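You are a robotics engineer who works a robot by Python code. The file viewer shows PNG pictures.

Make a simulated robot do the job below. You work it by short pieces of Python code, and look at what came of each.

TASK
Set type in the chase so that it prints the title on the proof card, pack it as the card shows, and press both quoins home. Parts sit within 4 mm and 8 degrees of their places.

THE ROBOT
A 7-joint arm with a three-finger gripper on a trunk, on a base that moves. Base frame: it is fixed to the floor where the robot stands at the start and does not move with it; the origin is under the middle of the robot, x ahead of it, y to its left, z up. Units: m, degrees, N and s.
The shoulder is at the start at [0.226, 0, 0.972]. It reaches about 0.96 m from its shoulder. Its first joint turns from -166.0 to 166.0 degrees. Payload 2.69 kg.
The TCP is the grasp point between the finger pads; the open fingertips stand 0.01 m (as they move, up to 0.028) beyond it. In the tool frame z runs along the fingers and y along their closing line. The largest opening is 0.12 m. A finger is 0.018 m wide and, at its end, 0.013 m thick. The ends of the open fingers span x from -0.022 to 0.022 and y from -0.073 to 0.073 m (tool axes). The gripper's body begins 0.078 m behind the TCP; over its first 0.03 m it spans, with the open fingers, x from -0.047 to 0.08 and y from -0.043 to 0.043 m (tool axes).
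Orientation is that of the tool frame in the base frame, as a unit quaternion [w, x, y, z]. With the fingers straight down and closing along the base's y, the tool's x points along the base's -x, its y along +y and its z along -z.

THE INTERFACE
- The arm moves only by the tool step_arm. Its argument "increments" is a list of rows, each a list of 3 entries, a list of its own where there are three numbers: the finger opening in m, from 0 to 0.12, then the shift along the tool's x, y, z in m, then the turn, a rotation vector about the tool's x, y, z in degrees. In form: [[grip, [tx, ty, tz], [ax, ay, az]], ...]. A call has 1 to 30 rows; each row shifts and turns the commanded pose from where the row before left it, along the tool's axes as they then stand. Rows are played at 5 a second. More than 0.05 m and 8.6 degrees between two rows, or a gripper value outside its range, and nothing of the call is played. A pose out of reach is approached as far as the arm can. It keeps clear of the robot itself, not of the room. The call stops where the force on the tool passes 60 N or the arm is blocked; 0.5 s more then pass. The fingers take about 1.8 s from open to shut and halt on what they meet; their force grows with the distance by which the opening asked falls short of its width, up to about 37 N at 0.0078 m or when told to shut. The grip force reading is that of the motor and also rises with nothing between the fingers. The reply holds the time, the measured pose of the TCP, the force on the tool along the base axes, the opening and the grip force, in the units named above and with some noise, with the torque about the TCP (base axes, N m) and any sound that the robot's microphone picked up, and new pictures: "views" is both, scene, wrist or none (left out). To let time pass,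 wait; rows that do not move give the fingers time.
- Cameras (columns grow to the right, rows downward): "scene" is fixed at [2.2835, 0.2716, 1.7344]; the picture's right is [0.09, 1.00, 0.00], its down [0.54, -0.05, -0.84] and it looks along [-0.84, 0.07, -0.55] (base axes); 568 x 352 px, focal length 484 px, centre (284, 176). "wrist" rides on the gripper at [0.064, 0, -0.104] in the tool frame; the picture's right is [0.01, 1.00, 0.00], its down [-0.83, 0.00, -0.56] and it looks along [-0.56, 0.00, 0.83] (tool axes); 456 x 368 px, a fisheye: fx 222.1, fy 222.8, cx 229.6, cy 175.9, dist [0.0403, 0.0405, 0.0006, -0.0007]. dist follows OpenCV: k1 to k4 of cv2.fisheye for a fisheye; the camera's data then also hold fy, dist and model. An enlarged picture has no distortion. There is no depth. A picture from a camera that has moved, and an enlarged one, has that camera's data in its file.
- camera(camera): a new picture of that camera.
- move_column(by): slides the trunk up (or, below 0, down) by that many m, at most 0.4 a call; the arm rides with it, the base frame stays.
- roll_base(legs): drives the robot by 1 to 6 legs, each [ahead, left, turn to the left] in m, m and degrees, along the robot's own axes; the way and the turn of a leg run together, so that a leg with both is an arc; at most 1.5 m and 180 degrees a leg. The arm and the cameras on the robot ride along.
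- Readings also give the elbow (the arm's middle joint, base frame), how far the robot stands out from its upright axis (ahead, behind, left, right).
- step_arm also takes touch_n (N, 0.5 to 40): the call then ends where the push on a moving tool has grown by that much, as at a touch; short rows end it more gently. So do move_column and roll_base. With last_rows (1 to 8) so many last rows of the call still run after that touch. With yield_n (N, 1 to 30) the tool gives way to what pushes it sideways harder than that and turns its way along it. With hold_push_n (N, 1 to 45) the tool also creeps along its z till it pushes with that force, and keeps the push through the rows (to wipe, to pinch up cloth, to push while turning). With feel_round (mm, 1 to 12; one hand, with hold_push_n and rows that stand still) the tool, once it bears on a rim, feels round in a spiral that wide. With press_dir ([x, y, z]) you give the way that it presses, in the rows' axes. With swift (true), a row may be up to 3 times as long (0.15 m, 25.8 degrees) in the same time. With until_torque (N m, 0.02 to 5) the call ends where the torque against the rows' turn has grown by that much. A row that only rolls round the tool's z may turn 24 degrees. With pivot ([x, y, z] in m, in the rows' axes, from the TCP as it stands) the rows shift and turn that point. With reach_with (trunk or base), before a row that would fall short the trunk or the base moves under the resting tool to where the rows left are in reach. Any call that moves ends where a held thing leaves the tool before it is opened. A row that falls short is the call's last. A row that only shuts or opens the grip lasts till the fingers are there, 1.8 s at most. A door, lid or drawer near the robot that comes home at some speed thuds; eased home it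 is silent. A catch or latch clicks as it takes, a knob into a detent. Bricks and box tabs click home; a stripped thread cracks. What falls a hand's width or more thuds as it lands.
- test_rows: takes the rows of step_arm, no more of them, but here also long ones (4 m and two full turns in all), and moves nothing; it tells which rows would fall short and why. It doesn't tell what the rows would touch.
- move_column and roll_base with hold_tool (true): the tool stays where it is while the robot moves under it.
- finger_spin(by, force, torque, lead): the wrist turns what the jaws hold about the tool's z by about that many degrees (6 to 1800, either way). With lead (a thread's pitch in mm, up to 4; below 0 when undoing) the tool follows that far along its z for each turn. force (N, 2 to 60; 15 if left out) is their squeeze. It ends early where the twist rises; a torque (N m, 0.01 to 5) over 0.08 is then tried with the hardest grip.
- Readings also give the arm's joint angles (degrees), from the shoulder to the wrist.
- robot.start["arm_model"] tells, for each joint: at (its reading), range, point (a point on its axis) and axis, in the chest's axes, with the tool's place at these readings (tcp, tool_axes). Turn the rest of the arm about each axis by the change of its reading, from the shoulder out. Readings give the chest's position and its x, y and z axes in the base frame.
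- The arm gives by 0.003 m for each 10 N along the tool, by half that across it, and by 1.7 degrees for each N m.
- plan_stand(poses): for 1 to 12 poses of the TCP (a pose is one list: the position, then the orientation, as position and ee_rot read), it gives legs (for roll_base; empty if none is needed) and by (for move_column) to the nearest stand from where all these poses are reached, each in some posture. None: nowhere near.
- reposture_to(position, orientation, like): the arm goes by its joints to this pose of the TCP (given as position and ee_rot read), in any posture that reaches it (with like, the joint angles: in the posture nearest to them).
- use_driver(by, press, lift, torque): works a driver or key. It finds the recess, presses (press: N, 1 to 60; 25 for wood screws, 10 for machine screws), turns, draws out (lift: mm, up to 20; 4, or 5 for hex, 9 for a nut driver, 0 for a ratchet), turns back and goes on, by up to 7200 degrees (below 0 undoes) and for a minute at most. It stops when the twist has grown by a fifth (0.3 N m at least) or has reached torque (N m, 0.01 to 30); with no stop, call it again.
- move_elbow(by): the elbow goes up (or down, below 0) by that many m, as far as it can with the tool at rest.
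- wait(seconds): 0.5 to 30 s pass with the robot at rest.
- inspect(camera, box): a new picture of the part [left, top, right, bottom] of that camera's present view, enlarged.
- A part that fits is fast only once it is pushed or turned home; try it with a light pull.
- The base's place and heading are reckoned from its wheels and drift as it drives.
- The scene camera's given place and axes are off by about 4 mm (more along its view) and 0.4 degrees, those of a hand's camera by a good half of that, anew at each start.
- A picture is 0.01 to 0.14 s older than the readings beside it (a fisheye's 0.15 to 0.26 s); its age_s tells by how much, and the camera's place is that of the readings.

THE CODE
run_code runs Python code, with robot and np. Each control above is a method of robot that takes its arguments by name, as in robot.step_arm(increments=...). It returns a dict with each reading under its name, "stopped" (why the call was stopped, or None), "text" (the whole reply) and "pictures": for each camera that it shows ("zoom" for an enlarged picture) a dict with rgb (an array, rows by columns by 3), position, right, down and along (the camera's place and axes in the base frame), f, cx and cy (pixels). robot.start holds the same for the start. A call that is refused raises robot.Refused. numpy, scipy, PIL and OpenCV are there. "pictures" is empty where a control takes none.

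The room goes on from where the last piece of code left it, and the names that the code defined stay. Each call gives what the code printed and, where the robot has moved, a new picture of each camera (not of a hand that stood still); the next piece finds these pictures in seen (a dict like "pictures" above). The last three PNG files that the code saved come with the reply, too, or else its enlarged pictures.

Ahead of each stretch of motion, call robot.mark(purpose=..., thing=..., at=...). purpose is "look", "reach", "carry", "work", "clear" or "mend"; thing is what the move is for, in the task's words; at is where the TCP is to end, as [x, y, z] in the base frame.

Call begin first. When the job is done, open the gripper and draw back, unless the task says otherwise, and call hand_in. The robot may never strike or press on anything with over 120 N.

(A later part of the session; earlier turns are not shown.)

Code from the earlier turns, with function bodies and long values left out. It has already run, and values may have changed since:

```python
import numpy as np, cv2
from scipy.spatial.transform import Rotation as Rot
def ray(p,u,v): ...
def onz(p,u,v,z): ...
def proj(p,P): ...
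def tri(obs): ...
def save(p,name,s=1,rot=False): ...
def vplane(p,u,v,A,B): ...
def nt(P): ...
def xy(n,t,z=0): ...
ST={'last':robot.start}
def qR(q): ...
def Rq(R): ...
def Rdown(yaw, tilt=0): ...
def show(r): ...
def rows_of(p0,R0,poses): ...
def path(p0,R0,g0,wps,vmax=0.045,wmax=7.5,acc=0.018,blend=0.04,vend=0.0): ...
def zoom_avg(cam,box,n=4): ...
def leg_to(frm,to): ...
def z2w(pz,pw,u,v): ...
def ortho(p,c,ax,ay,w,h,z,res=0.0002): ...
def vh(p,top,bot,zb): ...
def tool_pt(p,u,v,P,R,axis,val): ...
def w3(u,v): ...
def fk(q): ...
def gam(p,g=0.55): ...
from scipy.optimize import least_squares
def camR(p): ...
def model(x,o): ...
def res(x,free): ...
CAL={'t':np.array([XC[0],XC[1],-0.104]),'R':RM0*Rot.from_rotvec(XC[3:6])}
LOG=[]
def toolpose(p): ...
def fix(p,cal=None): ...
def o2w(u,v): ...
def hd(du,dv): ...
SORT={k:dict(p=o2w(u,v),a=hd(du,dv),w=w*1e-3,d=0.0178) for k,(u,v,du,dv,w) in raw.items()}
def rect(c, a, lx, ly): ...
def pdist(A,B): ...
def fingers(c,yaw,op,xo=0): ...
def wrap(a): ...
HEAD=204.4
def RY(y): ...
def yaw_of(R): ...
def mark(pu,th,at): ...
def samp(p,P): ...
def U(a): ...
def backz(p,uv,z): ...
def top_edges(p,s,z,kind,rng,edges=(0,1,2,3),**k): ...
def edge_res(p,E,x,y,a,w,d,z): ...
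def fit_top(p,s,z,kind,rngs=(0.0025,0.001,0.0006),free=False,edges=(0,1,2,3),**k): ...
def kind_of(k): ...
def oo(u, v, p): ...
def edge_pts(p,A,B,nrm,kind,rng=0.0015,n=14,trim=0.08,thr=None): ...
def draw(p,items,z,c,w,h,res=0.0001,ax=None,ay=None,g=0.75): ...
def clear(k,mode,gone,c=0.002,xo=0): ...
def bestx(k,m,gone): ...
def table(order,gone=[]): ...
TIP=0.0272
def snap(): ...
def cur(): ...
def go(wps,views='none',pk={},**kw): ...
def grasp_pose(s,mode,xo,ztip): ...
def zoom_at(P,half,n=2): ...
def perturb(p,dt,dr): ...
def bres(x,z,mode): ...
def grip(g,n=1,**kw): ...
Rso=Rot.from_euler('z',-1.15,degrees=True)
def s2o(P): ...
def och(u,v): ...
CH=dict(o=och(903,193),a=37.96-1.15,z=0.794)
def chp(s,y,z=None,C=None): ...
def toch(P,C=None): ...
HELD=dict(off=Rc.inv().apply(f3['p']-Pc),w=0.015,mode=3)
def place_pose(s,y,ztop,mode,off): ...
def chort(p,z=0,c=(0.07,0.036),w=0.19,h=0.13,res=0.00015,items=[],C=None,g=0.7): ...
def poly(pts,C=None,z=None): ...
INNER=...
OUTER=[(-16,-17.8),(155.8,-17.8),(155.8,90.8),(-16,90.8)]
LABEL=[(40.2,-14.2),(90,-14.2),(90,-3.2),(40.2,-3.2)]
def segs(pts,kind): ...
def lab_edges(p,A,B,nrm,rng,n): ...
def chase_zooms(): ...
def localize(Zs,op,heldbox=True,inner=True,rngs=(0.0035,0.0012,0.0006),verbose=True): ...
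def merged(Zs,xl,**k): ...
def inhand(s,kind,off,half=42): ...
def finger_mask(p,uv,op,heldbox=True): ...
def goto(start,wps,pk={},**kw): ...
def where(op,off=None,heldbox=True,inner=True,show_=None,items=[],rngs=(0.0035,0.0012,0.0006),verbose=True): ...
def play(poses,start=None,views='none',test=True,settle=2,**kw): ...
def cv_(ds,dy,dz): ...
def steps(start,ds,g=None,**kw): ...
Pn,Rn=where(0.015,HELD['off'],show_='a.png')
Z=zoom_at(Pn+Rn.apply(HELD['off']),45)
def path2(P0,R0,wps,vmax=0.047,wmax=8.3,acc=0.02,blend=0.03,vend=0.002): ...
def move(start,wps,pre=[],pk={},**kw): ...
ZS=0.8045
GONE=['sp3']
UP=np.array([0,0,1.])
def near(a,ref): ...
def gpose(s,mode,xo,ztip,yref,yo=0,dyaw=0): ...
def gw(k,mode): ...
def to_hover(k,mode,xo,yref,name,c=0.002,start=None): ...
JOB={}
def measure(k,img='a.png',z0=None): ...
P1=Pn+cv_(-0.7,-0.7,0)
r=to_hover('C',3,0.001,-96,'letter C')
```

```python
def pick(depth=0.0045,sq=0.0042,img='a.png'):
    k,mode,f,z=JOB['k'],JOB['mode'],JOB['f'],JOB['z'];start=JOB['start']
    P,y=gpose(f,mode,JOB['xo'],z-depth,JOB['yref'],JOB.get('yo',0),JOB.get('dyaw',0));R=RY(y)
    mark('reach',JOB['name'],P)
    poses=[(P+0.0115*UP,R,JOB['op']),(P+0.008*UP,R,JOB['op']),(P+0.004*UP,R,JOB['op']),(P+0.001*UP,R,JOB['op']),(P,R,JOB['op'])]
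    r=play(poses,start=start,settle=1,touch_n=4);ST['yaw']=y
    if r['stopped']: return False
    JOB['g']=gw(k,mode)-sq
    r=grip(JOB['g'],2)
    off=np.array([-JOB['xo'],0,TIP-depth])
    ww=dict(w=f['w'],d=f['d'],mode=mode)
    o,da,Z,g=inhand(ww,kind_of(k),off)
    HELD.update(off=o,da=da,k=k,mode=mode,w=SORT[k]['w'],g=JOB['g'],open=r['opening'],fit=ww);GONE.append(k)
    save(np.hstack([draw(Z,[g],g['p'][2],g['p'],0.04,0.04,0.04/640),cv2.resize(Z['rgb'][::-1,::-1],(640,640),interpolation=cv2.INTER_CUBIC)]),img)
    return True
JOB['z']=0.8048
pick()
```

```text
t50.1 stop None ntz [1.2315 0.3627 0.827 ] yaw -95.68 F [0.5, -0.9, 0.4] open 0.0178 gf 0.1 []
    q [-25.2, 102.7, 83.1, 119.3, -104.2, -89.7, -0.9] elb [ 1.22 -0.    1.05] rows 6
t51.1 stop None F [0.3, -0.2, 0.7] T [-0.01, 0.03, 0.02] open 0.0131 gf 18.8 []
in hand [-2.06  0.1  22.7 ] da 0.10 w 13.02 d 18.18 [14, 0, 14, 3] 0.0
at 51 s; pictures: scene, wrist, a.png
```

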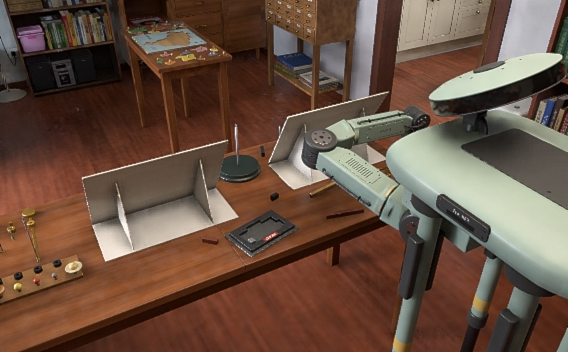

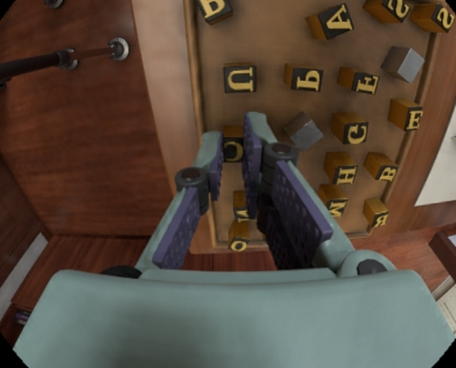

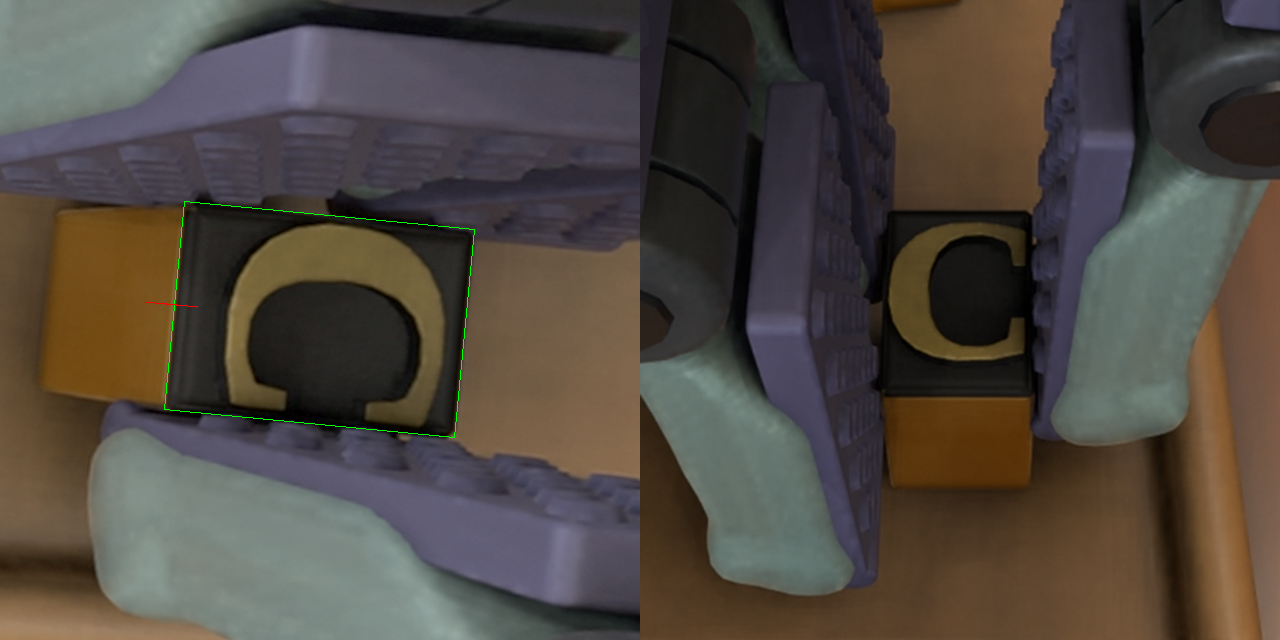

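```python
def refine_held():
    k=HELD['k'];o,da,Z,g=inhand(HELD['fit'],kind_of(k),HELD['off'])
    dim='d' if HELD['mode']%2 else 'w';ref=(0.018 if dim=='d' else SORT[k]['w'])+(-0.00054 if k.startswith('sp') else 0.00005)
    ed=(0,2) if dim=='d' else (1,3)
    kk=ref/g[dim] if min(g['n'][ed[0]],g['n'][ed[1]])>=6 else 1
    kk=1+0.7*np.clip(kk-1,-0.015,0.015)
    o2=CAL['t']+(o-CAL['t'])*kk;print('   refined',(o2*1e3).round(2),'depth %.1f'%((TIP-o2[2])*1e3))
    HELD['use']=o2;HELD['da']=da;HELD['Z']=Z;HELD['gfit']=g;return o2
def ppose(s,y,ztop,yref,off,mode=None):
    mode=HELD['mode'] if mode is None else mode
    yw=near(CH['a']-90+90*mode-HEAD,yref);R=RY(yw);return chp(s*1e-3,y*1e-3,CH['z']+ztop*1e-3)-R.apply(off),yw
def carry(s,y,yref,ztop=35.5):
    start=cur();p0=start[0];P,yw=ppose(s,y,ztop,yref,HELD['off'])
    mark('carry',JOB['name'],P-0.019*UP)
    return move(start,[(np.r_[p0[:2],0.876],ST['yaw'],HELD['g']),(np.r_[P[:2],0.876],yw,HELD['g']),(P,yw,HELD['g'])])
LINE=[]   # pieces standing in the chase: (name,s centre,y centre,w)
def crect(s,y,w,d,a=0): return dict(p=chp(s*1e-3,y*1e-3),a=CH['a']+a,w=w*1e-3,d=d*1e-3)
def survey(items,img='a.png',c=None,w=0.15,h=0.075,res=0.00012,z=0.0095):
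    save(merged(ST['Zs'],ST['xl'],z=z,c=c or (0.068,0.03),w=w,h=h,res=res,items=items+[poly(INNER)]),img)
r=carry(15.2+6.5+2,10.5,12)
off=refine_held()
Pn,Rn=where(HELD['open'],off)
survey([crect(7.6,9,15.2,18)])
```

```text
t55.4 stop None ntz [ 1.2119 -0.2075  0.8539] yaw 12.53 F [0.2, 0.3, 0.3] open 0.0131 gf 18.4 ['mean force: [0.5, 0.27, -1.05]']
    q [-98.4, 99.3, 78.7, 107.0, -102.4, -98.1, -24.7] elb [ 1.57 -0.25  1.03] rows 21
in hand [-1.96  0.1  22.7 ] da -0.00 w 13.02 d 18.05 [14, 0, 0, 0] 0.0
   refined [-1.96  0.1  22.7 ] depth 4.5
loc: tcp corr [ 0.64 -0.03  0.52] rot [ 0.07 -0.17  0.15] n 273 mad 0.11 
   tcp in chase [23.65  9.23 58.65] yaw -89.74 tilt [0.36 0.08] held top [23.48 11.06 35.93]
at 55 s; pictures: scene, wrist, a.png
```

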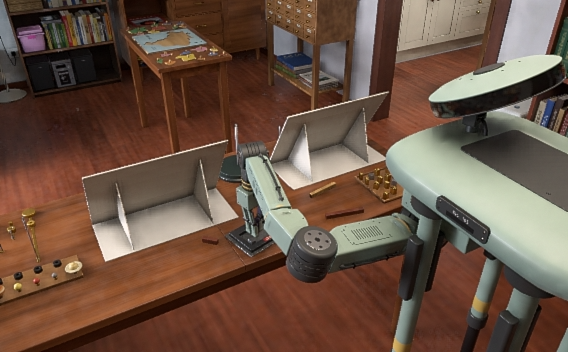

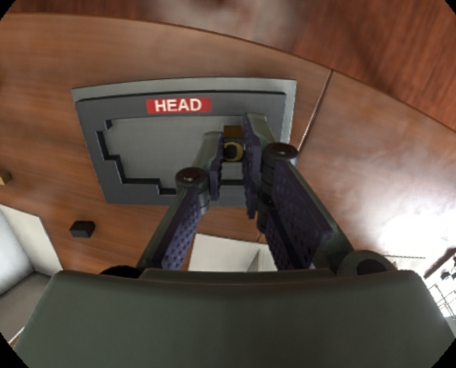

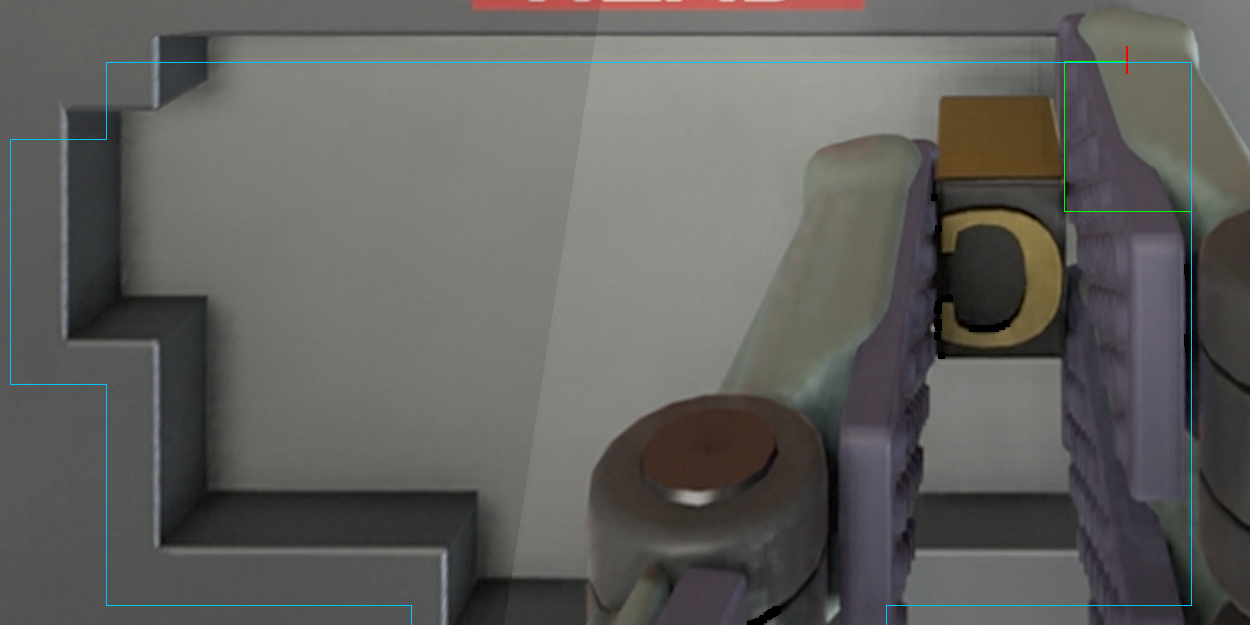

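```python
def size_refine(o,g):
    k=HELD['k'];dim='d' if HELD['mode']%2 else 'w';ref=(0.018 if dim=='d' else SORT[k]['w'])+(-0.00054 if k.startswith('sp') else 0.00005)
    ed=(0,2) if dim=='d' else (1,3)
    kk=ref/g[dim] if min(g['n'][ed[0]],g['n'][ed[1]])>=6 else 1
    kk=1+0.7*np.clip(kk-1,-0.015,0.015);o2=CAL['t']+(o-CAL['t'])*kk
    print('   refined',(o2*1e3).round(2),'depth %.1f'%((TIP-o2[2])*1e3));return o2
off=size_refine(HELD['off'],dict(d=0.01818,n=[14,0,14,3]))
def lower(start,off,s,y,ztip,ds=2.0,dy=1.3,touch=4):
    """down to (s+ds,y+dy), fingertips ztip mm over the frame; then slide to (s,y)"""
    ztop=ztip+(TIP-off[2])*1e3;yref=ST['yaw']
    Pa,yw=ppose(s+ds,y+dy,ztop,yref,off);Pb,_=ppose(s,y,ztop,yref,off);R=RY(yw-HELD.get('da',0)*0);g=HELD['g']
    h=(start[0]-Pa)[2];hs=[h-0.003]+list(np.linspace(h-0.007,0.003,int(np.ceil((h-0.010)/0.005))+1))+[0.0008]
    poses=[(Pa+a*UP,R,g) for a in hs]+[(Pa*0.6+Pb*0.4,R,g),(Pb,R,g)]
    mark('carry',JOB['name'],Pb)
    r=play(poses,start=start,settle=2,touch_n=touch);ST['yaw']=yw;return r
def release(extra=0.005):
    P,R=cur();mark('clear',JOB['name'],P+0.04*UP)
    return grip(HELD['open']+extra)
r=lower((Pn,Rn),off,21.3,9.1,10.5)
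Pn,Rn=where(HELD['open'],off)
Z=zoom_at(Pn+Rn.apply(off),45);save(Z,'b.png',1.5,True)
```

```text
refined [-1.73  0.09 22.07] depth 5.1
t57.6 stop None ntz [ 1.2129 -0.2083  0.8313] yaw 12.14 F [-1.1, 0.7, 0.1] open 0.0131 gf 18.5 ['mean force: [-1.05, -0.49, -0.11]']
    q [-99.3, 97.9, 80.7, 108.3, -100.7, -95.9, -24.1] elb [ 1.57 -0.25  1.02] rows 10
loc: tcp corr [ 0.21 -0.63  2.96] rot [-0.19 -0.15 -0.02] n 374 mad 0.08 
   tcp in chase [22.26  7.77 38.47] yaw -90.29 tilt [-0.2  -0.17] held top [22.17  9.61 16.41]
at 58 s; pictures: scene, wrist, b.png
```

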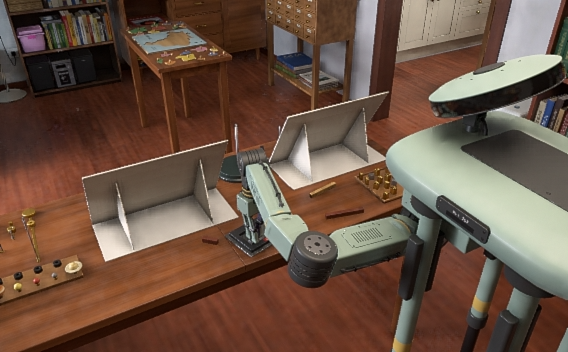

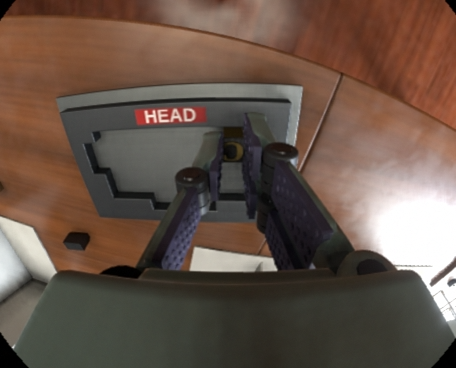

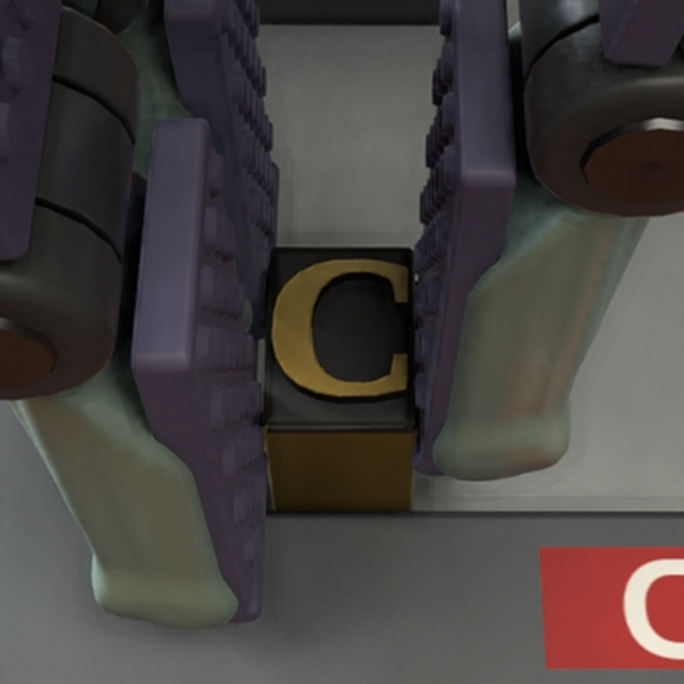

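```python
table(['A1','N','T','O','S2','sp1','D','A2','sp2'],['sp3','C']);print()
table(['A2','N','T','O','S2','sp1','D','A1','sp2'],['sp3','C'])
for xo in(-0.002,-0.003,-0.0035): print(xo,clear('N',3,['sp3','C','A2'],0.0015,xo))
for xo in(0.002,0.003,0.0035): print(xo,clear('N',1,['sp3','C','A2'],0.0015,xo))
```

```text
A1   [1.169 0.291] m0 yaw  114  -3.0 x-1.0 P   | m1 yaw -156  -2.1 x 2.5 P   | m2 yaw  -66   6.0 x 0.0 S2  | m3 yaw   24   6.0 x 0.0 F  
N    [1.226 0.42 ] m0 yaw  -86  -3.9 x 0.0 T   | m1 yaw    4  -1.9 x 2.5 D   | m2 yaw   94  -3.0 x-1.0 T   | m3 yaw -176   0.5 x-2.5 T  
T    [1.197 0.423] m0 yaw  175  -2.5 x 0.0 D   | m1 yaw  -95   3.7 x 2.5 A2  | m2 yaw   -5  -3.7 x 0.0 A3  | m3 yaw   85   2.4 x 1.2 D  
O    [1.234 0.457] m0 yaw  -21  -3.0 x 1.0 A3  | m1 yaw   69   0.8 x 2.5 A3  | m2 yaw  159   6.0 x 0.0 A3  | m3 yaw -111  -4.7 x 0.0 A3 
S2   [1.131 0.279] m0 yaw -120  -0.8 x 0.0 S1  | m1 yaw  -30   3.6 x 2.5 S1  | m2 yaw   60   1.0 x 0.0 S1  | m3 yaw  150   4.6 x-2.5 sp1
sp1  [1.114 0.314] m0 yaw  154  -5.7 x 0.0 E   | m1 yaw -116  -2.1 x 2.5 E   | m2 yaw  -26   6.0 x 0.5 E   | m3 yaw   64  -3.3 x-2.5 F  
D    [1.2   0.391] m0 yaw  161  -0.7 x 0.0 sp2 | m1 yaw -109   3.7 x-2.5 sp2 | m2 yaw  -19  -0.7 x 0.0 sp2 | m3 yaw   71   6.0 x 0.0 sp2
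A2   [1.171 0.458] m0 yaw -105  -5.6 x 0.0 A3  | m1 yaw  -15   5.3 x-1.2 M   | m2 yaw   75  -3.0 x 1.0 A3  | m3 yaw  165   3.3 x 2.5 A3 
sp2  [1.183 0.36 ] m0 yaw  130   0.9 x-1.0 G   | m1 yaw -140  -3.8 x-2.5 G   | m2 yaw  -50  -6.8 x 1.0 G   | m3 yaw   40   0.3 x 2.5 P  

A2   [1.171 0.458] m0 yaw -105  -5.6 x 0.0 A3  | m1 yaw  -15   4.8 x-1.2 T   | m2 yaw   75  -3.0 x 1.0 A3  | m3 yaw  165   3.3 x 2.5 A3 
N    [1.226 0.42 ] m0 yaw  -86  -3.9 x 0.0 T   | m1 yaw    4  -1.9 x 2.5 D   | m2 yaw   94  -3.0 x-1.0 T   | m3 yaw -176   0.5 x-2.5 T  
T    [1.197 0.423] m0 yaw  175  -2.5 x 0.0 D   | m1 yaw  -95   5.9 x 2.5 A3  | m2 yaw   -5  -3.7 x 0.0 A3  | m3 yaw   85   2.4 x 1.2 D  
O    [1.234 0.457] m0 yaw  -21  -3.0 x 1.0 A3  | m1 yaw   69   0.8 x 2.5 A3  | m2 yaw  159   6.0 x 0.0 A3  | m3 yaw -111  -4.7 x 0.0 A3 
S2   [1.131 0.279] m0 yaw -120  -0.8 x 0.0 S1  | m1 yaw  -30   3.6 x 2.5 S1  | m2 yaw   60  -1.7 x 0.0 A1  | m3 yaw  150   0.9 x 1.2 sp1
sp1  [1.114 0.314] m0 yaw  154  -5.7 x 0.0 E   | m1 yaw -116  -2.1 x 2.5 E   | m2 yaw  -26   6.0 x 0.5 E   | m3 yaw   64  -3.3 x-2.5 F  
D    [1.2   0.391] m0 yaw  161  -0.7 x 0.0 sp2 | m1 yaw -109   3.7 x-2.5 sp2 | m2 yaw  -19  -0.7 x 0.0 sp2 | m3 yaw   71   6.0 x 0.0 sp2
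A1   [1.169 0.291] m0 yaw  114  -3.0 x-1.0 P   | m1 yaw -156  -2.1 x 2.5 P   | m2 yaw  -66   6.0 x 0.0 P   | m3 yaw   24   6.0 x 0.0 F  
sp2  [1.183 0.36 ] m0 yaw  130   0.9 x-1.0 G   | m1 yaw -140  -3.8 x-2.5 G   | m2 yaw  -50  -6.8 x 1.0 G   | m3 yaw   40   0.3 x 2.5 P  
-0.002 (np.float64(0.0001281683912720342), 'T')
-0.003 (np.float64(0.001128168391271999), 'T')
-0.0035 (np.float64(0.0016281683912720572), 'T')
0.002 (np.float64(-0.0016864644251085184), 'D')
0.003 (np.float64(-0.001249981341797506), 'D')
0.0035 (np.float64(-0.0007499813417974482), 'D')
at 58 s; pictures: none, as the robot has not moved
```

```python
def scene_chase(img='b.png'):
    z=zoom_avg('scene',[222,204,302,258],2);save(gam(z,0.75),img,2);return z
r=release()
r=to_hover('A1',3,0,24,'letter A')
f=measure('A1')
z=scene_chase()
```

```text
t58.3 stop None F [-0.3, 1.1, 3.3] T [0.03, -0.05, 0.05] open 0.0183 gf 0.0 []
t62.0 stop None ntz [1.1686 0.2899 0.8394] yaw 24.09 F [-0.2, -0.2, 0.1] open 0.0195 gf 0.1 ['mean force: [-0.11, 0.14, -0.43]']
    q [-36.5, 107.3, 84.5, 115.5, -108.0, -87.8, -105.3] elb [ 1.26 -0.06  1.08] rows 18
meas A1 shift [ 0.2  -2.14] da -0.02 w15.00 d18.00 [0, 7, 5, 13] z map nan (0, sd 0.0000) size 0.8045 read 0.8056 ['A1']
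   clearance [np.float64(7.6), np.float64(7.9), np.float64(12.8)]
at 62 s; pictures: scene, wrist, a.png, b.png
```

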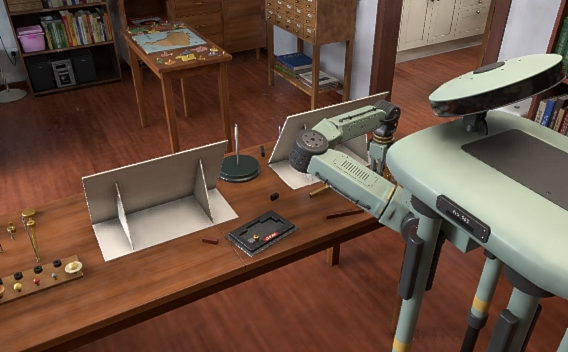

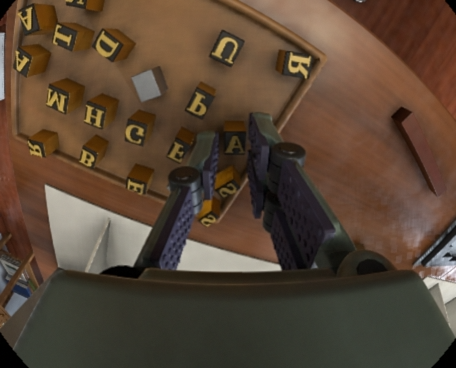

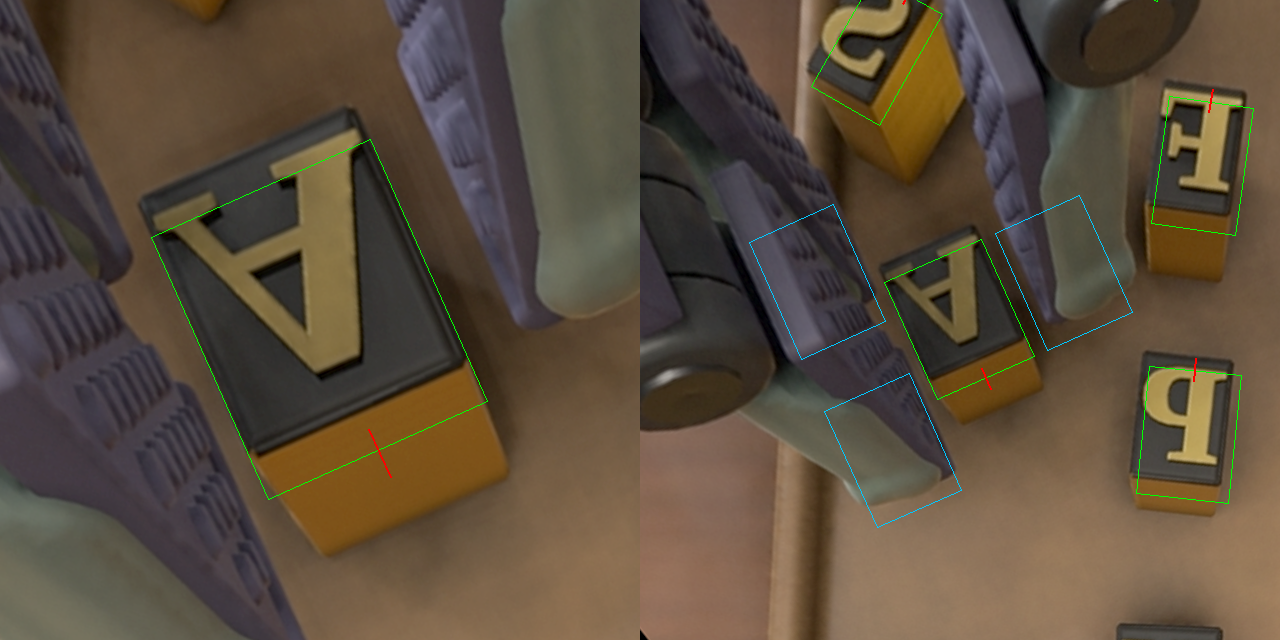

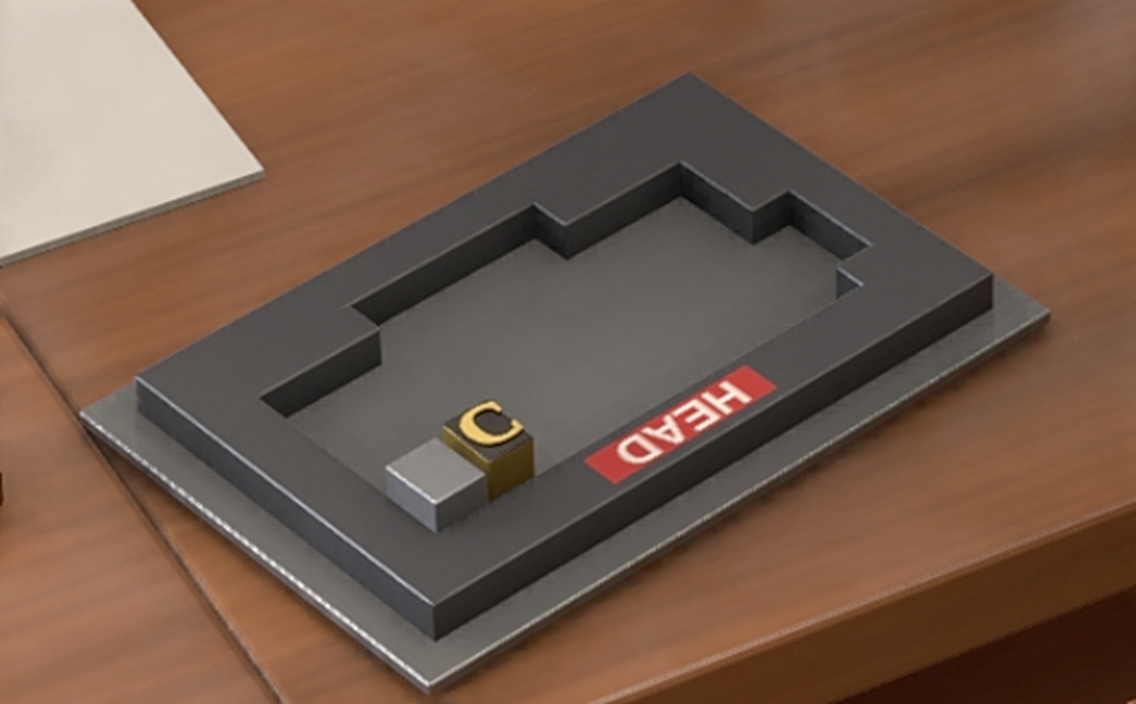

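```python
def coarse(p,s,z,kind,R=0.005):
    c=np.r_[s['p'][:2],z];ring=[];nr=[]
    for i in range(4):
        n=U(s['a']+90*i);e=U(s['a']+90*i+90);h=(s['d'],s['w'])[i%2]/2;l=(s['w'],s['d'])[i%2]/2
        for u in np.linspace(-.9,.9,12): ring.append(c+n*h+e*l*u);nr.append(n)
    ring=np.array(ring);nr=np.array(nr);g=np.arange(-R,R+1e-6,0.0003);D=np.array([[a,b,0] for a in g for b in g])
    if kind=='ink':
        ci=samp(p,ring[None]-0.0005*nr+D[:,None])[0];co=samp(p,ring[None]+0.0007*nr+D[:,None])[0]
        ch=lambda C:np.clip((C[...,0]-C[...,2])/(C.sum(-1)+20),0,0.2)
        sc=(np.minimum(co[...,0],105)-np.minimum(ci[...,0],105)).mean(1)+200*(ch(co)-ch(ci)).mean(1)
    else:
        ci=samp(p,ring[None]-0.0009*nr+D[:,None])[0];co=samp(p,ring[None]+0.0005*nr+D[:,None])[0]
        sc=np.clip(ci[...,2]-co[...,2],-30,30).mean(1)
    return dict(s,p=c+D[np.argmax(sc)])
def measure(k,img='a.png',z0=None):
    z0=z0 or ZS;s=SORT[k];P,R=cur();Z=zoom_at(s['p'],42,2)
    u,v=proj(fix(ST['pic']),s['p'])[0]
    Zw=[fix(zoom_avg('wrist',b,1)) for b in([100,20,240,200],[225,20,365,200])]
    f=fit_top(Z,coarse(Z,s,z0,kind_of(k)),z0,kind_of(k),rngs=(0.001,0.0007,0.0005),free=True);sh=f['p']-np.r_[s['p'][:2],z0]
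    got={k:f}
    for j,o in SORT.items():
        if j==k or j in GONE or j.startswith('sp'): continue
        for W in Zw:
            uv=proj(W,[np.r_[c,z0]+sh for c in rect(o['p'],o['a'],o['d'],o['w'])])
            if (uv<8).any() or (uv>448).any() or finger_mask(W,uv,JOB['op'],False).any(): continue
            g=fit_top(W,coarse(W,dict(o,p=o['p']+sh),z0,'ink',0.0027),z0,'ink',rngs=(0.001,0.0007,0.0005),free=True)
            if min(g['n'])>=3 and g['mad']<0.1: got[j]=g;break
    ks=[j for j in got if j not in('R1','R2')];rt=[]
    for i,a in enumerate(ks):
        for b in ks[i+1:]:
            D=np.linalg.norm((SORT[a]['p']-SORT[b]['p'])[:2])
            if D>0.04: rt.append(np.linalg.norm((got[a]['p']-got[b]['p'])[:2])/D)
    cz=Z['position'][2];zmap=cz-(cz-z0)/np.median(rt) if len(rt)>2 else np.nan
    ds=[g['d'] for j,g in got.items() if not j.startswith('sp') and min(g['n'][0],g['n'][2])>=6]
    zsz=cz-(cz-z0)*0.01805/np.median(ds or [np.nan])
    z=np.nanmean([zmap,zmap,zsz])
    f=fit_top(Z,coarse(Z,f,z,kind_of(k),0.0021),z,kind_of(k),rngs=(0.001,0.0005),free=True)
    print('meas',k,'shift',(nt(f['p']-s['p'])*1e3).round(2)[:2],'da %.2f w%.2f d%.2f'%(f['a']-s['a'],f['w']*1e3,f['d']*1e3),f['n'],'z map %.4f (%d, sd %.4f) size %.4f; tips above top %.1f'%(zmap,len(rt),np.std(rt) if rt else 0,zsz,(P[2]-TIP-z)*1e3),list(got))
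    JOB.update(f=f,z=z,start=(P,R),got=got)
    yw=f['a']-90+90*JOB['mode']+JOB.get('dyaw',0)
    Rg=Rdown(yw);cc_=f['p']+Rg.apply([0,JOB.get('yo',0),0])
    others=[dict(o,p=o['p']+f['p']-s['p']) for j,o in SORT.items() if j!=k and j not in GONE and np.linalg.norm(o['p']-s['p'])<0.06]
    fg=fingers(cc_,yw,JOB['op']-0.0002,JOB['xo'])
    print('   clearance',sorted([float(round(1e3*min(pdist(F,rect(o['p'],o['a'],o['d'],o['w'])) for F in fg),1)) for o in others])[:3])
    wide=np.maximum(*[draw(W,[f]+others+fg,z,f['p'],0.09,0.09,0.09/640) for W in Zw])
    if img: save(np.hstack([draw(Z,[f],z,f['p'],0.04,0.04,0.04/640),wide]),img)
    return f
f=measure('A1')
# the scene camera, tied to the chase
def scene_odom(z):
    q=dict(z);q['position']=s2o(z['position'])
    for a in('right','down','along'): q[a]=Rso.apply(z[a])
    return q
def fit_scene(z,x0):
    x=np.array(x0,float);p0=scene_odom(z);SG=segs(LABEL,'lab')+segs(OUTER,'any')+segs(INNER,'any')
    for rg in(0.002,0.001):
        p=perturb(p0,x[:3],[0,0,0]);ob=[]
        for a,b,kind in SG:
            A,B=chp(*a*1e-3),chp(*b*1e-3);e=(B-A)/np.linalg.norm(B-A);nrm=np.cross(e,[0,0,1])
            if kind=='lab' and nrm@(A-chp(.065,-.009))<0: nrm=-nrm
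            uv=lab_edges(p,A,B,nrm,rg,12) if kind=='lab' else edge_pts(p,A,B,nrm,'any',rg,n=12,thr=0.4)
            if len(uv): ob.append((uv,A,nrm))
        x=least_squares(lambda x:np.r_[np.concatenate([(backz(perturb(p0,x,[0,0,0]),uv,CH['z'])-A)@n*1e3 for uv,A,n in ob]),(x-x0)*100],x,loss='cauchy',f_scale=0.3,x_scale=1e-3).x
    return x
XS=fit_scene(z,CH['o']-och(903,193));print(XS,CH['o']-och(903,193))
def scene_line(items=[],img='b.png',zz=0.0095):
    z=zoom_avg('scene',[222,204,302,258],3);p=perturb(scene_odom(z),XS,[0,0,0])
    a=chort(p,z=zz,c=(0.068,0.036),w=0.156,h=0.088,res=0.000125,items=items+[poly(INNER)],g=0.7)
    b=cv2.resize(gam(z,0.75)[20:320],None,fx=2,fy=2,interpolation=cv2.INTER_CUBIC);b=np.pad(b,((0,0),(0,a.shape[1]-b.shape[1]),(0,0)))
    save(np.vstack([a,b]),img);return p
p=scene_line([crect(7.6,9,15.2,18),crect(21.7,9,13,18)])
```

```text
meas A1 shift [-2.03 -3.14] da -0.24 w14.95 d17.87 [14, 9, 14, 14] z map 0.8057 (24, sd 0.0010) size 0.8047; tips above top 6.9 ['A1', 'E', 'B', 'G', 'H', 'P', 'D', 'R2', 'U']
   clearance [7.5, 7.8, 12.8]
[ 0.0062267  -0.00642577  0.00522961] [ 0.00219362 -0.0061023   0.0018    ]
at 62 s; pictures: a.png, b.png
```

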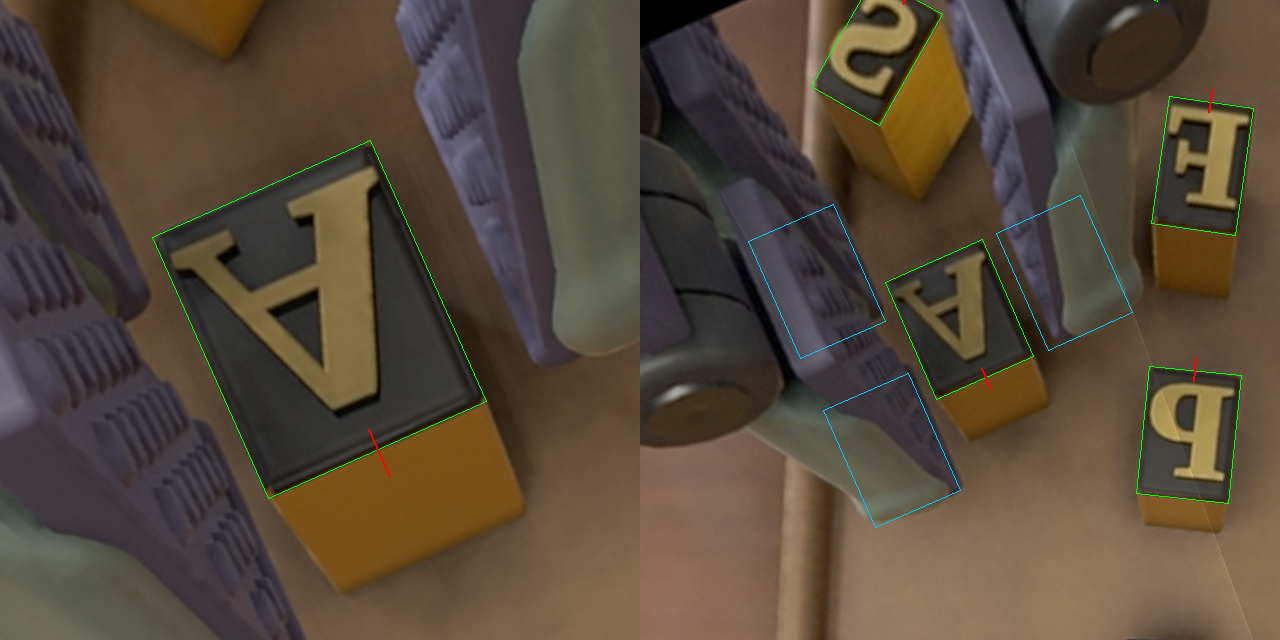

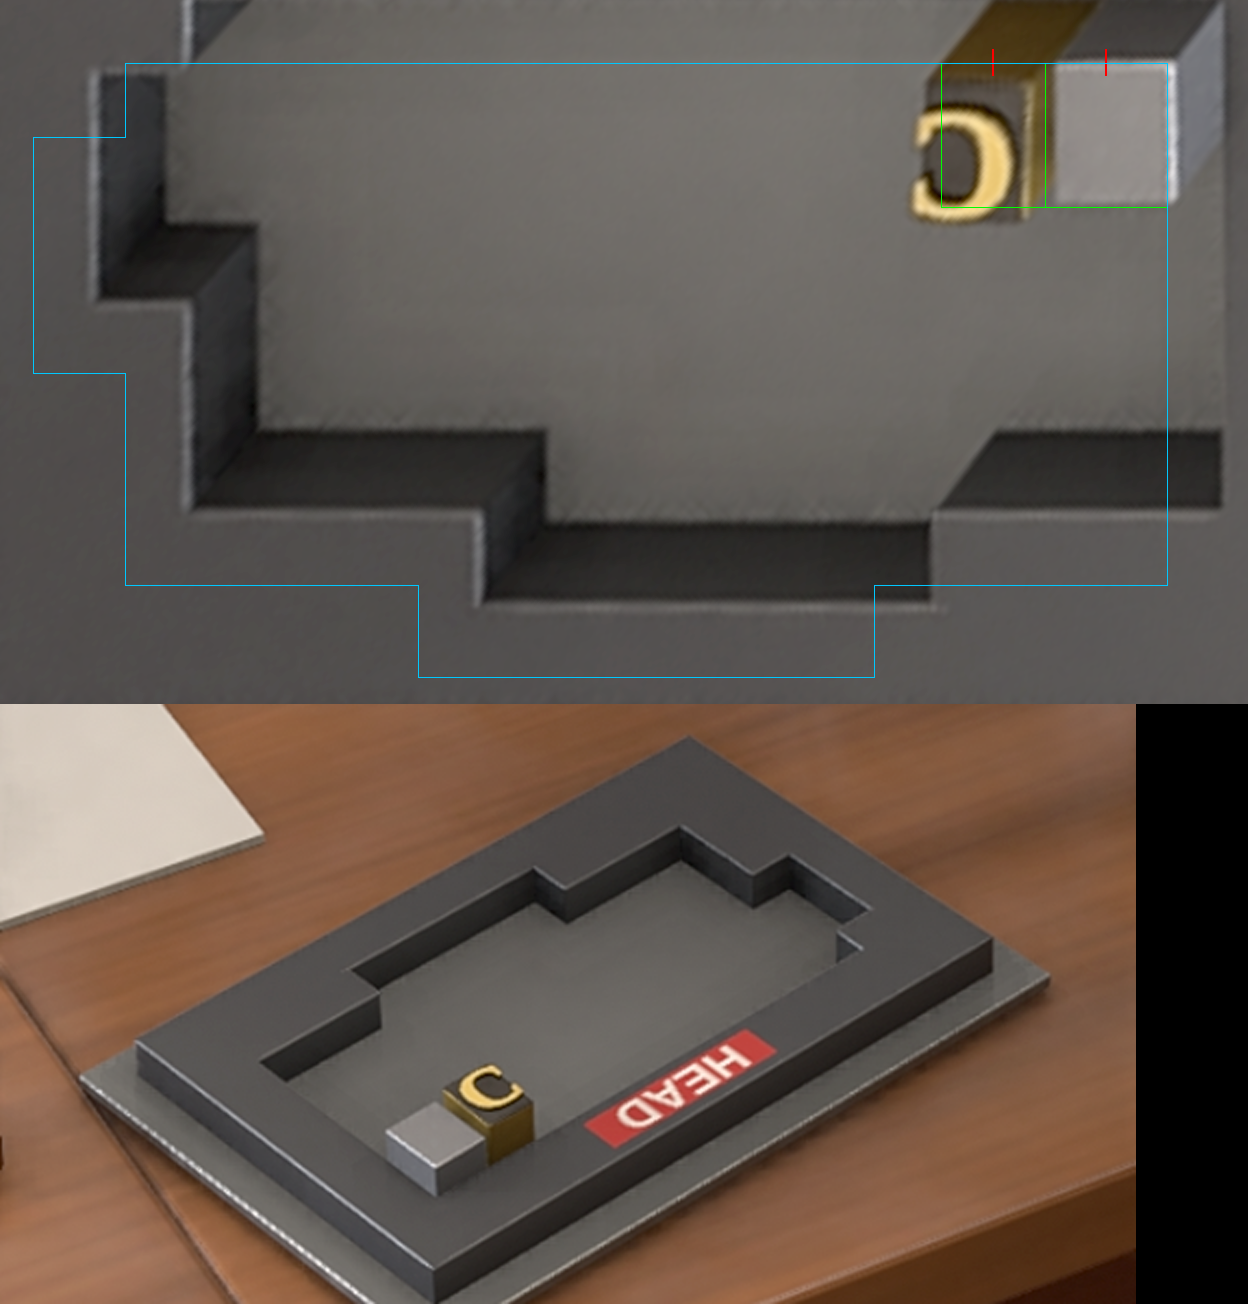

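```python
def height(p,f,z,guess=0.02):
    o=np.array(p['position']);out=[]
    for i in range(4):
        n=U(f['a']+90*i);e=U(f['a']+90*i+90);h=(f['d'],f['w'])[i%2]/2;l=(f['w'],f['d'])[i%2]/2
        c=np.r_[f['p'][:2],z]+n*h;D=(o-c)@n
        if D<0.03: continue
        cb=c-guess*UP;uv=edge_pts(p,cb-e*l,cb+e*l,n,'any',0.0018,thr=0.5)
        if len(uv)<5: continue
        B=backz(p,uv,z-guess);hh=[z-(o+(b-o)*((c-o)@n)/((b-o)@n))[2] for b in B]
        out.append((i,round(float(np.median(hh))*1e3,2),round(float(np.std(hh))*1e3,2)))
    return out
Z=zoom_at(SORT['A1']['p'],42,2);print('A1',height(Z,JOB['f'],JOB['z']))
Zw=[fix(zoom_avg('wrist',b,2)) for b in([100,20,200,120],[110,60,210,170],[170,15,330,110])]
for j in('sp2','P','G','H','U','R2'):
    for W in Zw:
        o=SORT[j];uv=proj(W,[o['p'],o['p']-0.02*UP])
        if (uv<40).any() or (uv>416).any(): continue
        g=fit_top(W,coarse(W,dict(o),JOB['z'],kind_of(j),0.006),JOB['z'],kind_of(j),rngs=(0.001,0.0005),free=True)
        g2=dict(g,d=.018,w=o['w']);print(j,'w%.2f d%.2f'%(g['w']*1e3,g['d']*1e3),g['n'],(nt(g['p']-o['p'])*1e3).round(1),height(W,g2,JOB['z']))
save(Zw[1],'a.png',2,True)
```

```text
A1 [(0, 19.86, 0.29)]
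sp2 w14.25 d17.28 [14, 14, 14, 14] [-1.6 -4.2  0.9] [(3, 18.57, 0.16)]
sp2 w14.24 d17.30 [14, 14, 14, 14] [-1.6 -4.2  0.9] [(3, 18.57, 0.11)]
P w13.00 d17.98 [14, 11, 13, 14] [-2.  -3.2  0.9] [(2, 20.72, 0.0)]
P w12.99 d17.96 [14, 14, 14, 14] [-2.  -3.2  0.9] [(2, 20.48, 0.0)]
G w14.95 d17.96 [14, 14, 14, 8] [-2.1 -3.   0.9] [(1, 20.24, 0.72), (2, 20.71, 0.05)]
U w14.99 d18.02 [14, 14, 14, 14] [-1.9 -3.3  0.9] []
R2 w15.08 d18.00 [14, 12, 5, 10] [-1.3 -3.7  0.9] [(0, 20.7, 0.12)]
at 62 s; pictures: a.png
```

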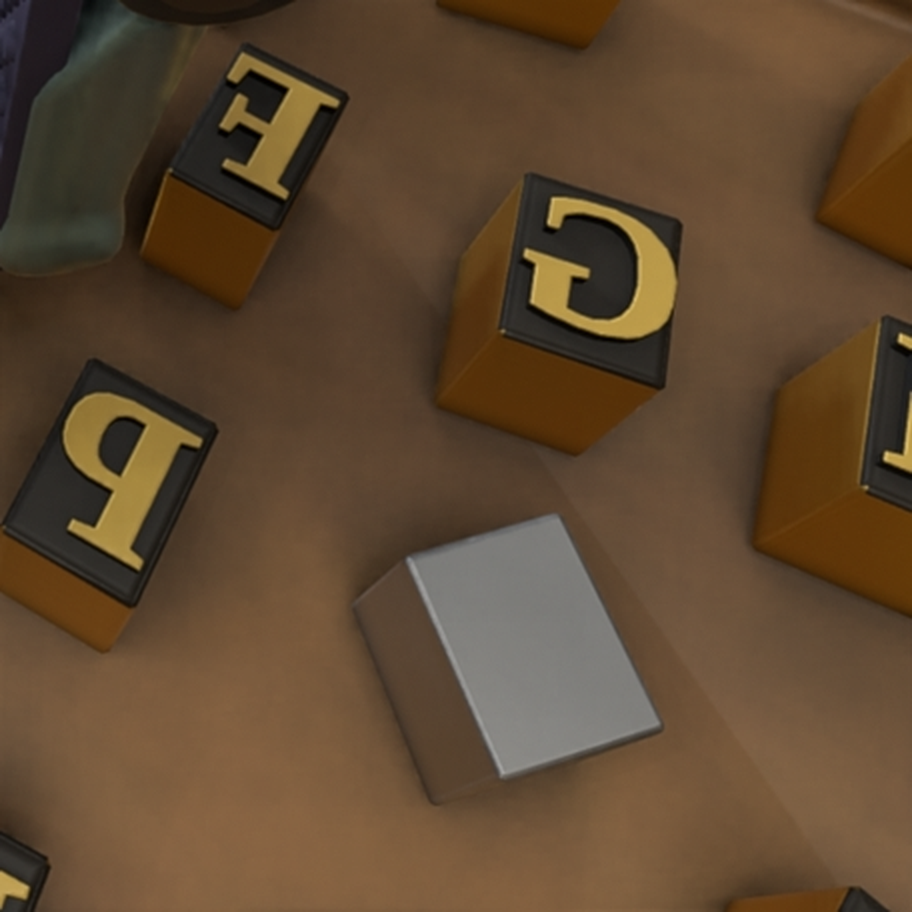

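```python
def ztop_of(k): return -0.0015 if k.startswith('sp') else 0
def size_refine(o,g):
    k=HELD['k'];dim='d' if HELD['mode']%2 else 'w';ref=(0.018 if dim=='d' else SORT[k]['w'])+(-0.0004 if k.startswith('sp') else 0.00005)
    ed=(0,2) if dim=='d' else (1,3)
    kk=ref/g[dim] if min(g['n'][ed[0]],g['n'][ed[1]])>=6 else 1
    kk=1+0.5*np.clip(kk-1,-0.015,0.015);o2=CAL['t']+(o-CAL['t'])*kk
    print('   refined',(o2*1e3).round(2),'depth %.1f'%((TIP-o2[2])*1e3));return o2
def pick(depth=0.0045,sq=0.0042,img='a.png'):
    k,mode,f,z=JOB['k'],JOB['mode'],JOB['f'],JOB['z'];start=JOB['start']
    P,y=gpose(f,mode,JOB['xo'],z-depth,JOB['yref'],JOB.get('yo',0),JOB.get('dyaw',0));R=RY(y)
    mark('reach',JOB['name'],P);h=(start[0]-P)[2]
    hs=[max(h-0.002,0.0085),0.0075,0.004,0.001,0] if h>0.011 else [h-0.001,0.0065,0.003,0.001,0]
    r=play([(P+a*UP,R,JOB['op']) for a in hs],start=start,settle=1,touch_n=4);ST['yaw']=y
    if r['stopped']: return False
    JOB['g']=gw(k,mode)-sq
    r=grip(JOB['g'],2)
    off=np.array([-JOB['xo'],0,TIP-depth])
    ww=dict(w=f['w'],d=f['d'],mode=mode)
    o,da,Z,g=inhand(ww,kind_of(k),off)
    HELD.update(off=o,da=da,k=k,mode=mode,w=SORT[k]['w'],g=JOB['g'],open=r['opening'],fit=ww,Z=Z,raw_off=o);GONE.append(k)
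    HELD['off']=size_refine(o,g)
    HELD['im']=np.hstack([draw(Z,[g],g['p'][2],g['p'],0.04,0.04,0.04/480),cv2.resize(Z['rgb'][::-1,::-1],(480,480),interpolation=cv2.INTER_CUBIC)]);save(HELD['im'],img)
    ed=(0,2) if mode%2 else (1,3)
    return abs(r['opening']-gw(k,mode))<0.0008 and max(g['n'][ed[0]],g['n'][ed[1]])>=8 and abs(o[0]+JOB['xo'])<0.002 and abs(da)<2
def check_held(img='a.png'):
    # near top edge of the piece against where it was at the grip
    P,R=cur();o=HELD['raw_off'];c=P+R.apply(o);Z=zoom_at(c,42);a=yaw_of(R)+HEAD+90-90*HELD['mode']+HELD['da']
    s=dict(HELD['fit'],p=c,a=a);i=int(np.argmax([U(a+90*i)@R.apply([1,0,0]) for i in range(4)]))
    E=top_edges(Z,s,c[2],kind_of(HELD['k']),0.0015,(i,));rr=edge_res(Z,E,c[0],c[1],a,s['w'],s['d'],c[2])
    print('   slip %.2f mm (%d)'%(np.median(rr)*1e3 if len(rr) else np.nan,len(rr)))
    save(np.hstack([HELD['im'],cv2.resize(Z['rgb'][::-1,::-1],(480,480),interpolation=cv2.INTER_CUBIC)]),img)
ok=pick();print(ok)
if ok:
    r=carry(28.3+7.5+3.5,10.5,12);check_held()
    Pn,Rn=where(HELD['open'],HELD['off'])
    survey([crect(7.6,9,15.2,18),crect(21.7,9,13,18)],'b.png',z=0.01)
```

```text
t63.4 stop None ntz [1.1654 0.2884 0.8279] yaw 24.06 F [-0.1, -0.5, 0.3] open 0.0195 gf 0.1 []
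    q [-37.1, 106.1, 85.4, 116.3, -106.4, -86.6, -105.2] elb [ 1.26 -0.06  1.07] rows 6
t64.4 stop None F [0.5, 0.5, -0.3] T [0.02, -0.02, 0.01] open 0.0149 gf 18.1 []
in hand [ 0.14 -0.02 22.7 ] da -0.43 w 14.95 d 17.84 [14, 0, 14, 4] 0.01
   refined [-0.23 -0.01 23.45] depth 3.8
True
t68.2 stop None ntz [ 1.2091 -0.1923  0.8547] yaw 12.43 F [0.5, -0.2, 1.0] open 0.0149 gf 18.2 ['mean force: [-0.37, -0.41, -0.39]']
    q [-97.6, 98.6, 78.3, 108.9, -102.1, -98.3, -27.1] elb [ 1.56 -0.25  1.03] rows 18
   slip -0.05 mm (14)
loc: tcp corr [ 0.97  0.27 -1.36] rot [-0.11 -0.1   0.02] n 253 mad 0.10 
   tcp in chase [39.48  9.02 57.5 ] yaw -89.96 tilt [ 0.18 -0.14] held top [39.4   9.23 34.05]
at 68 s; pictures: scene, wrist, a.png, b.png
```

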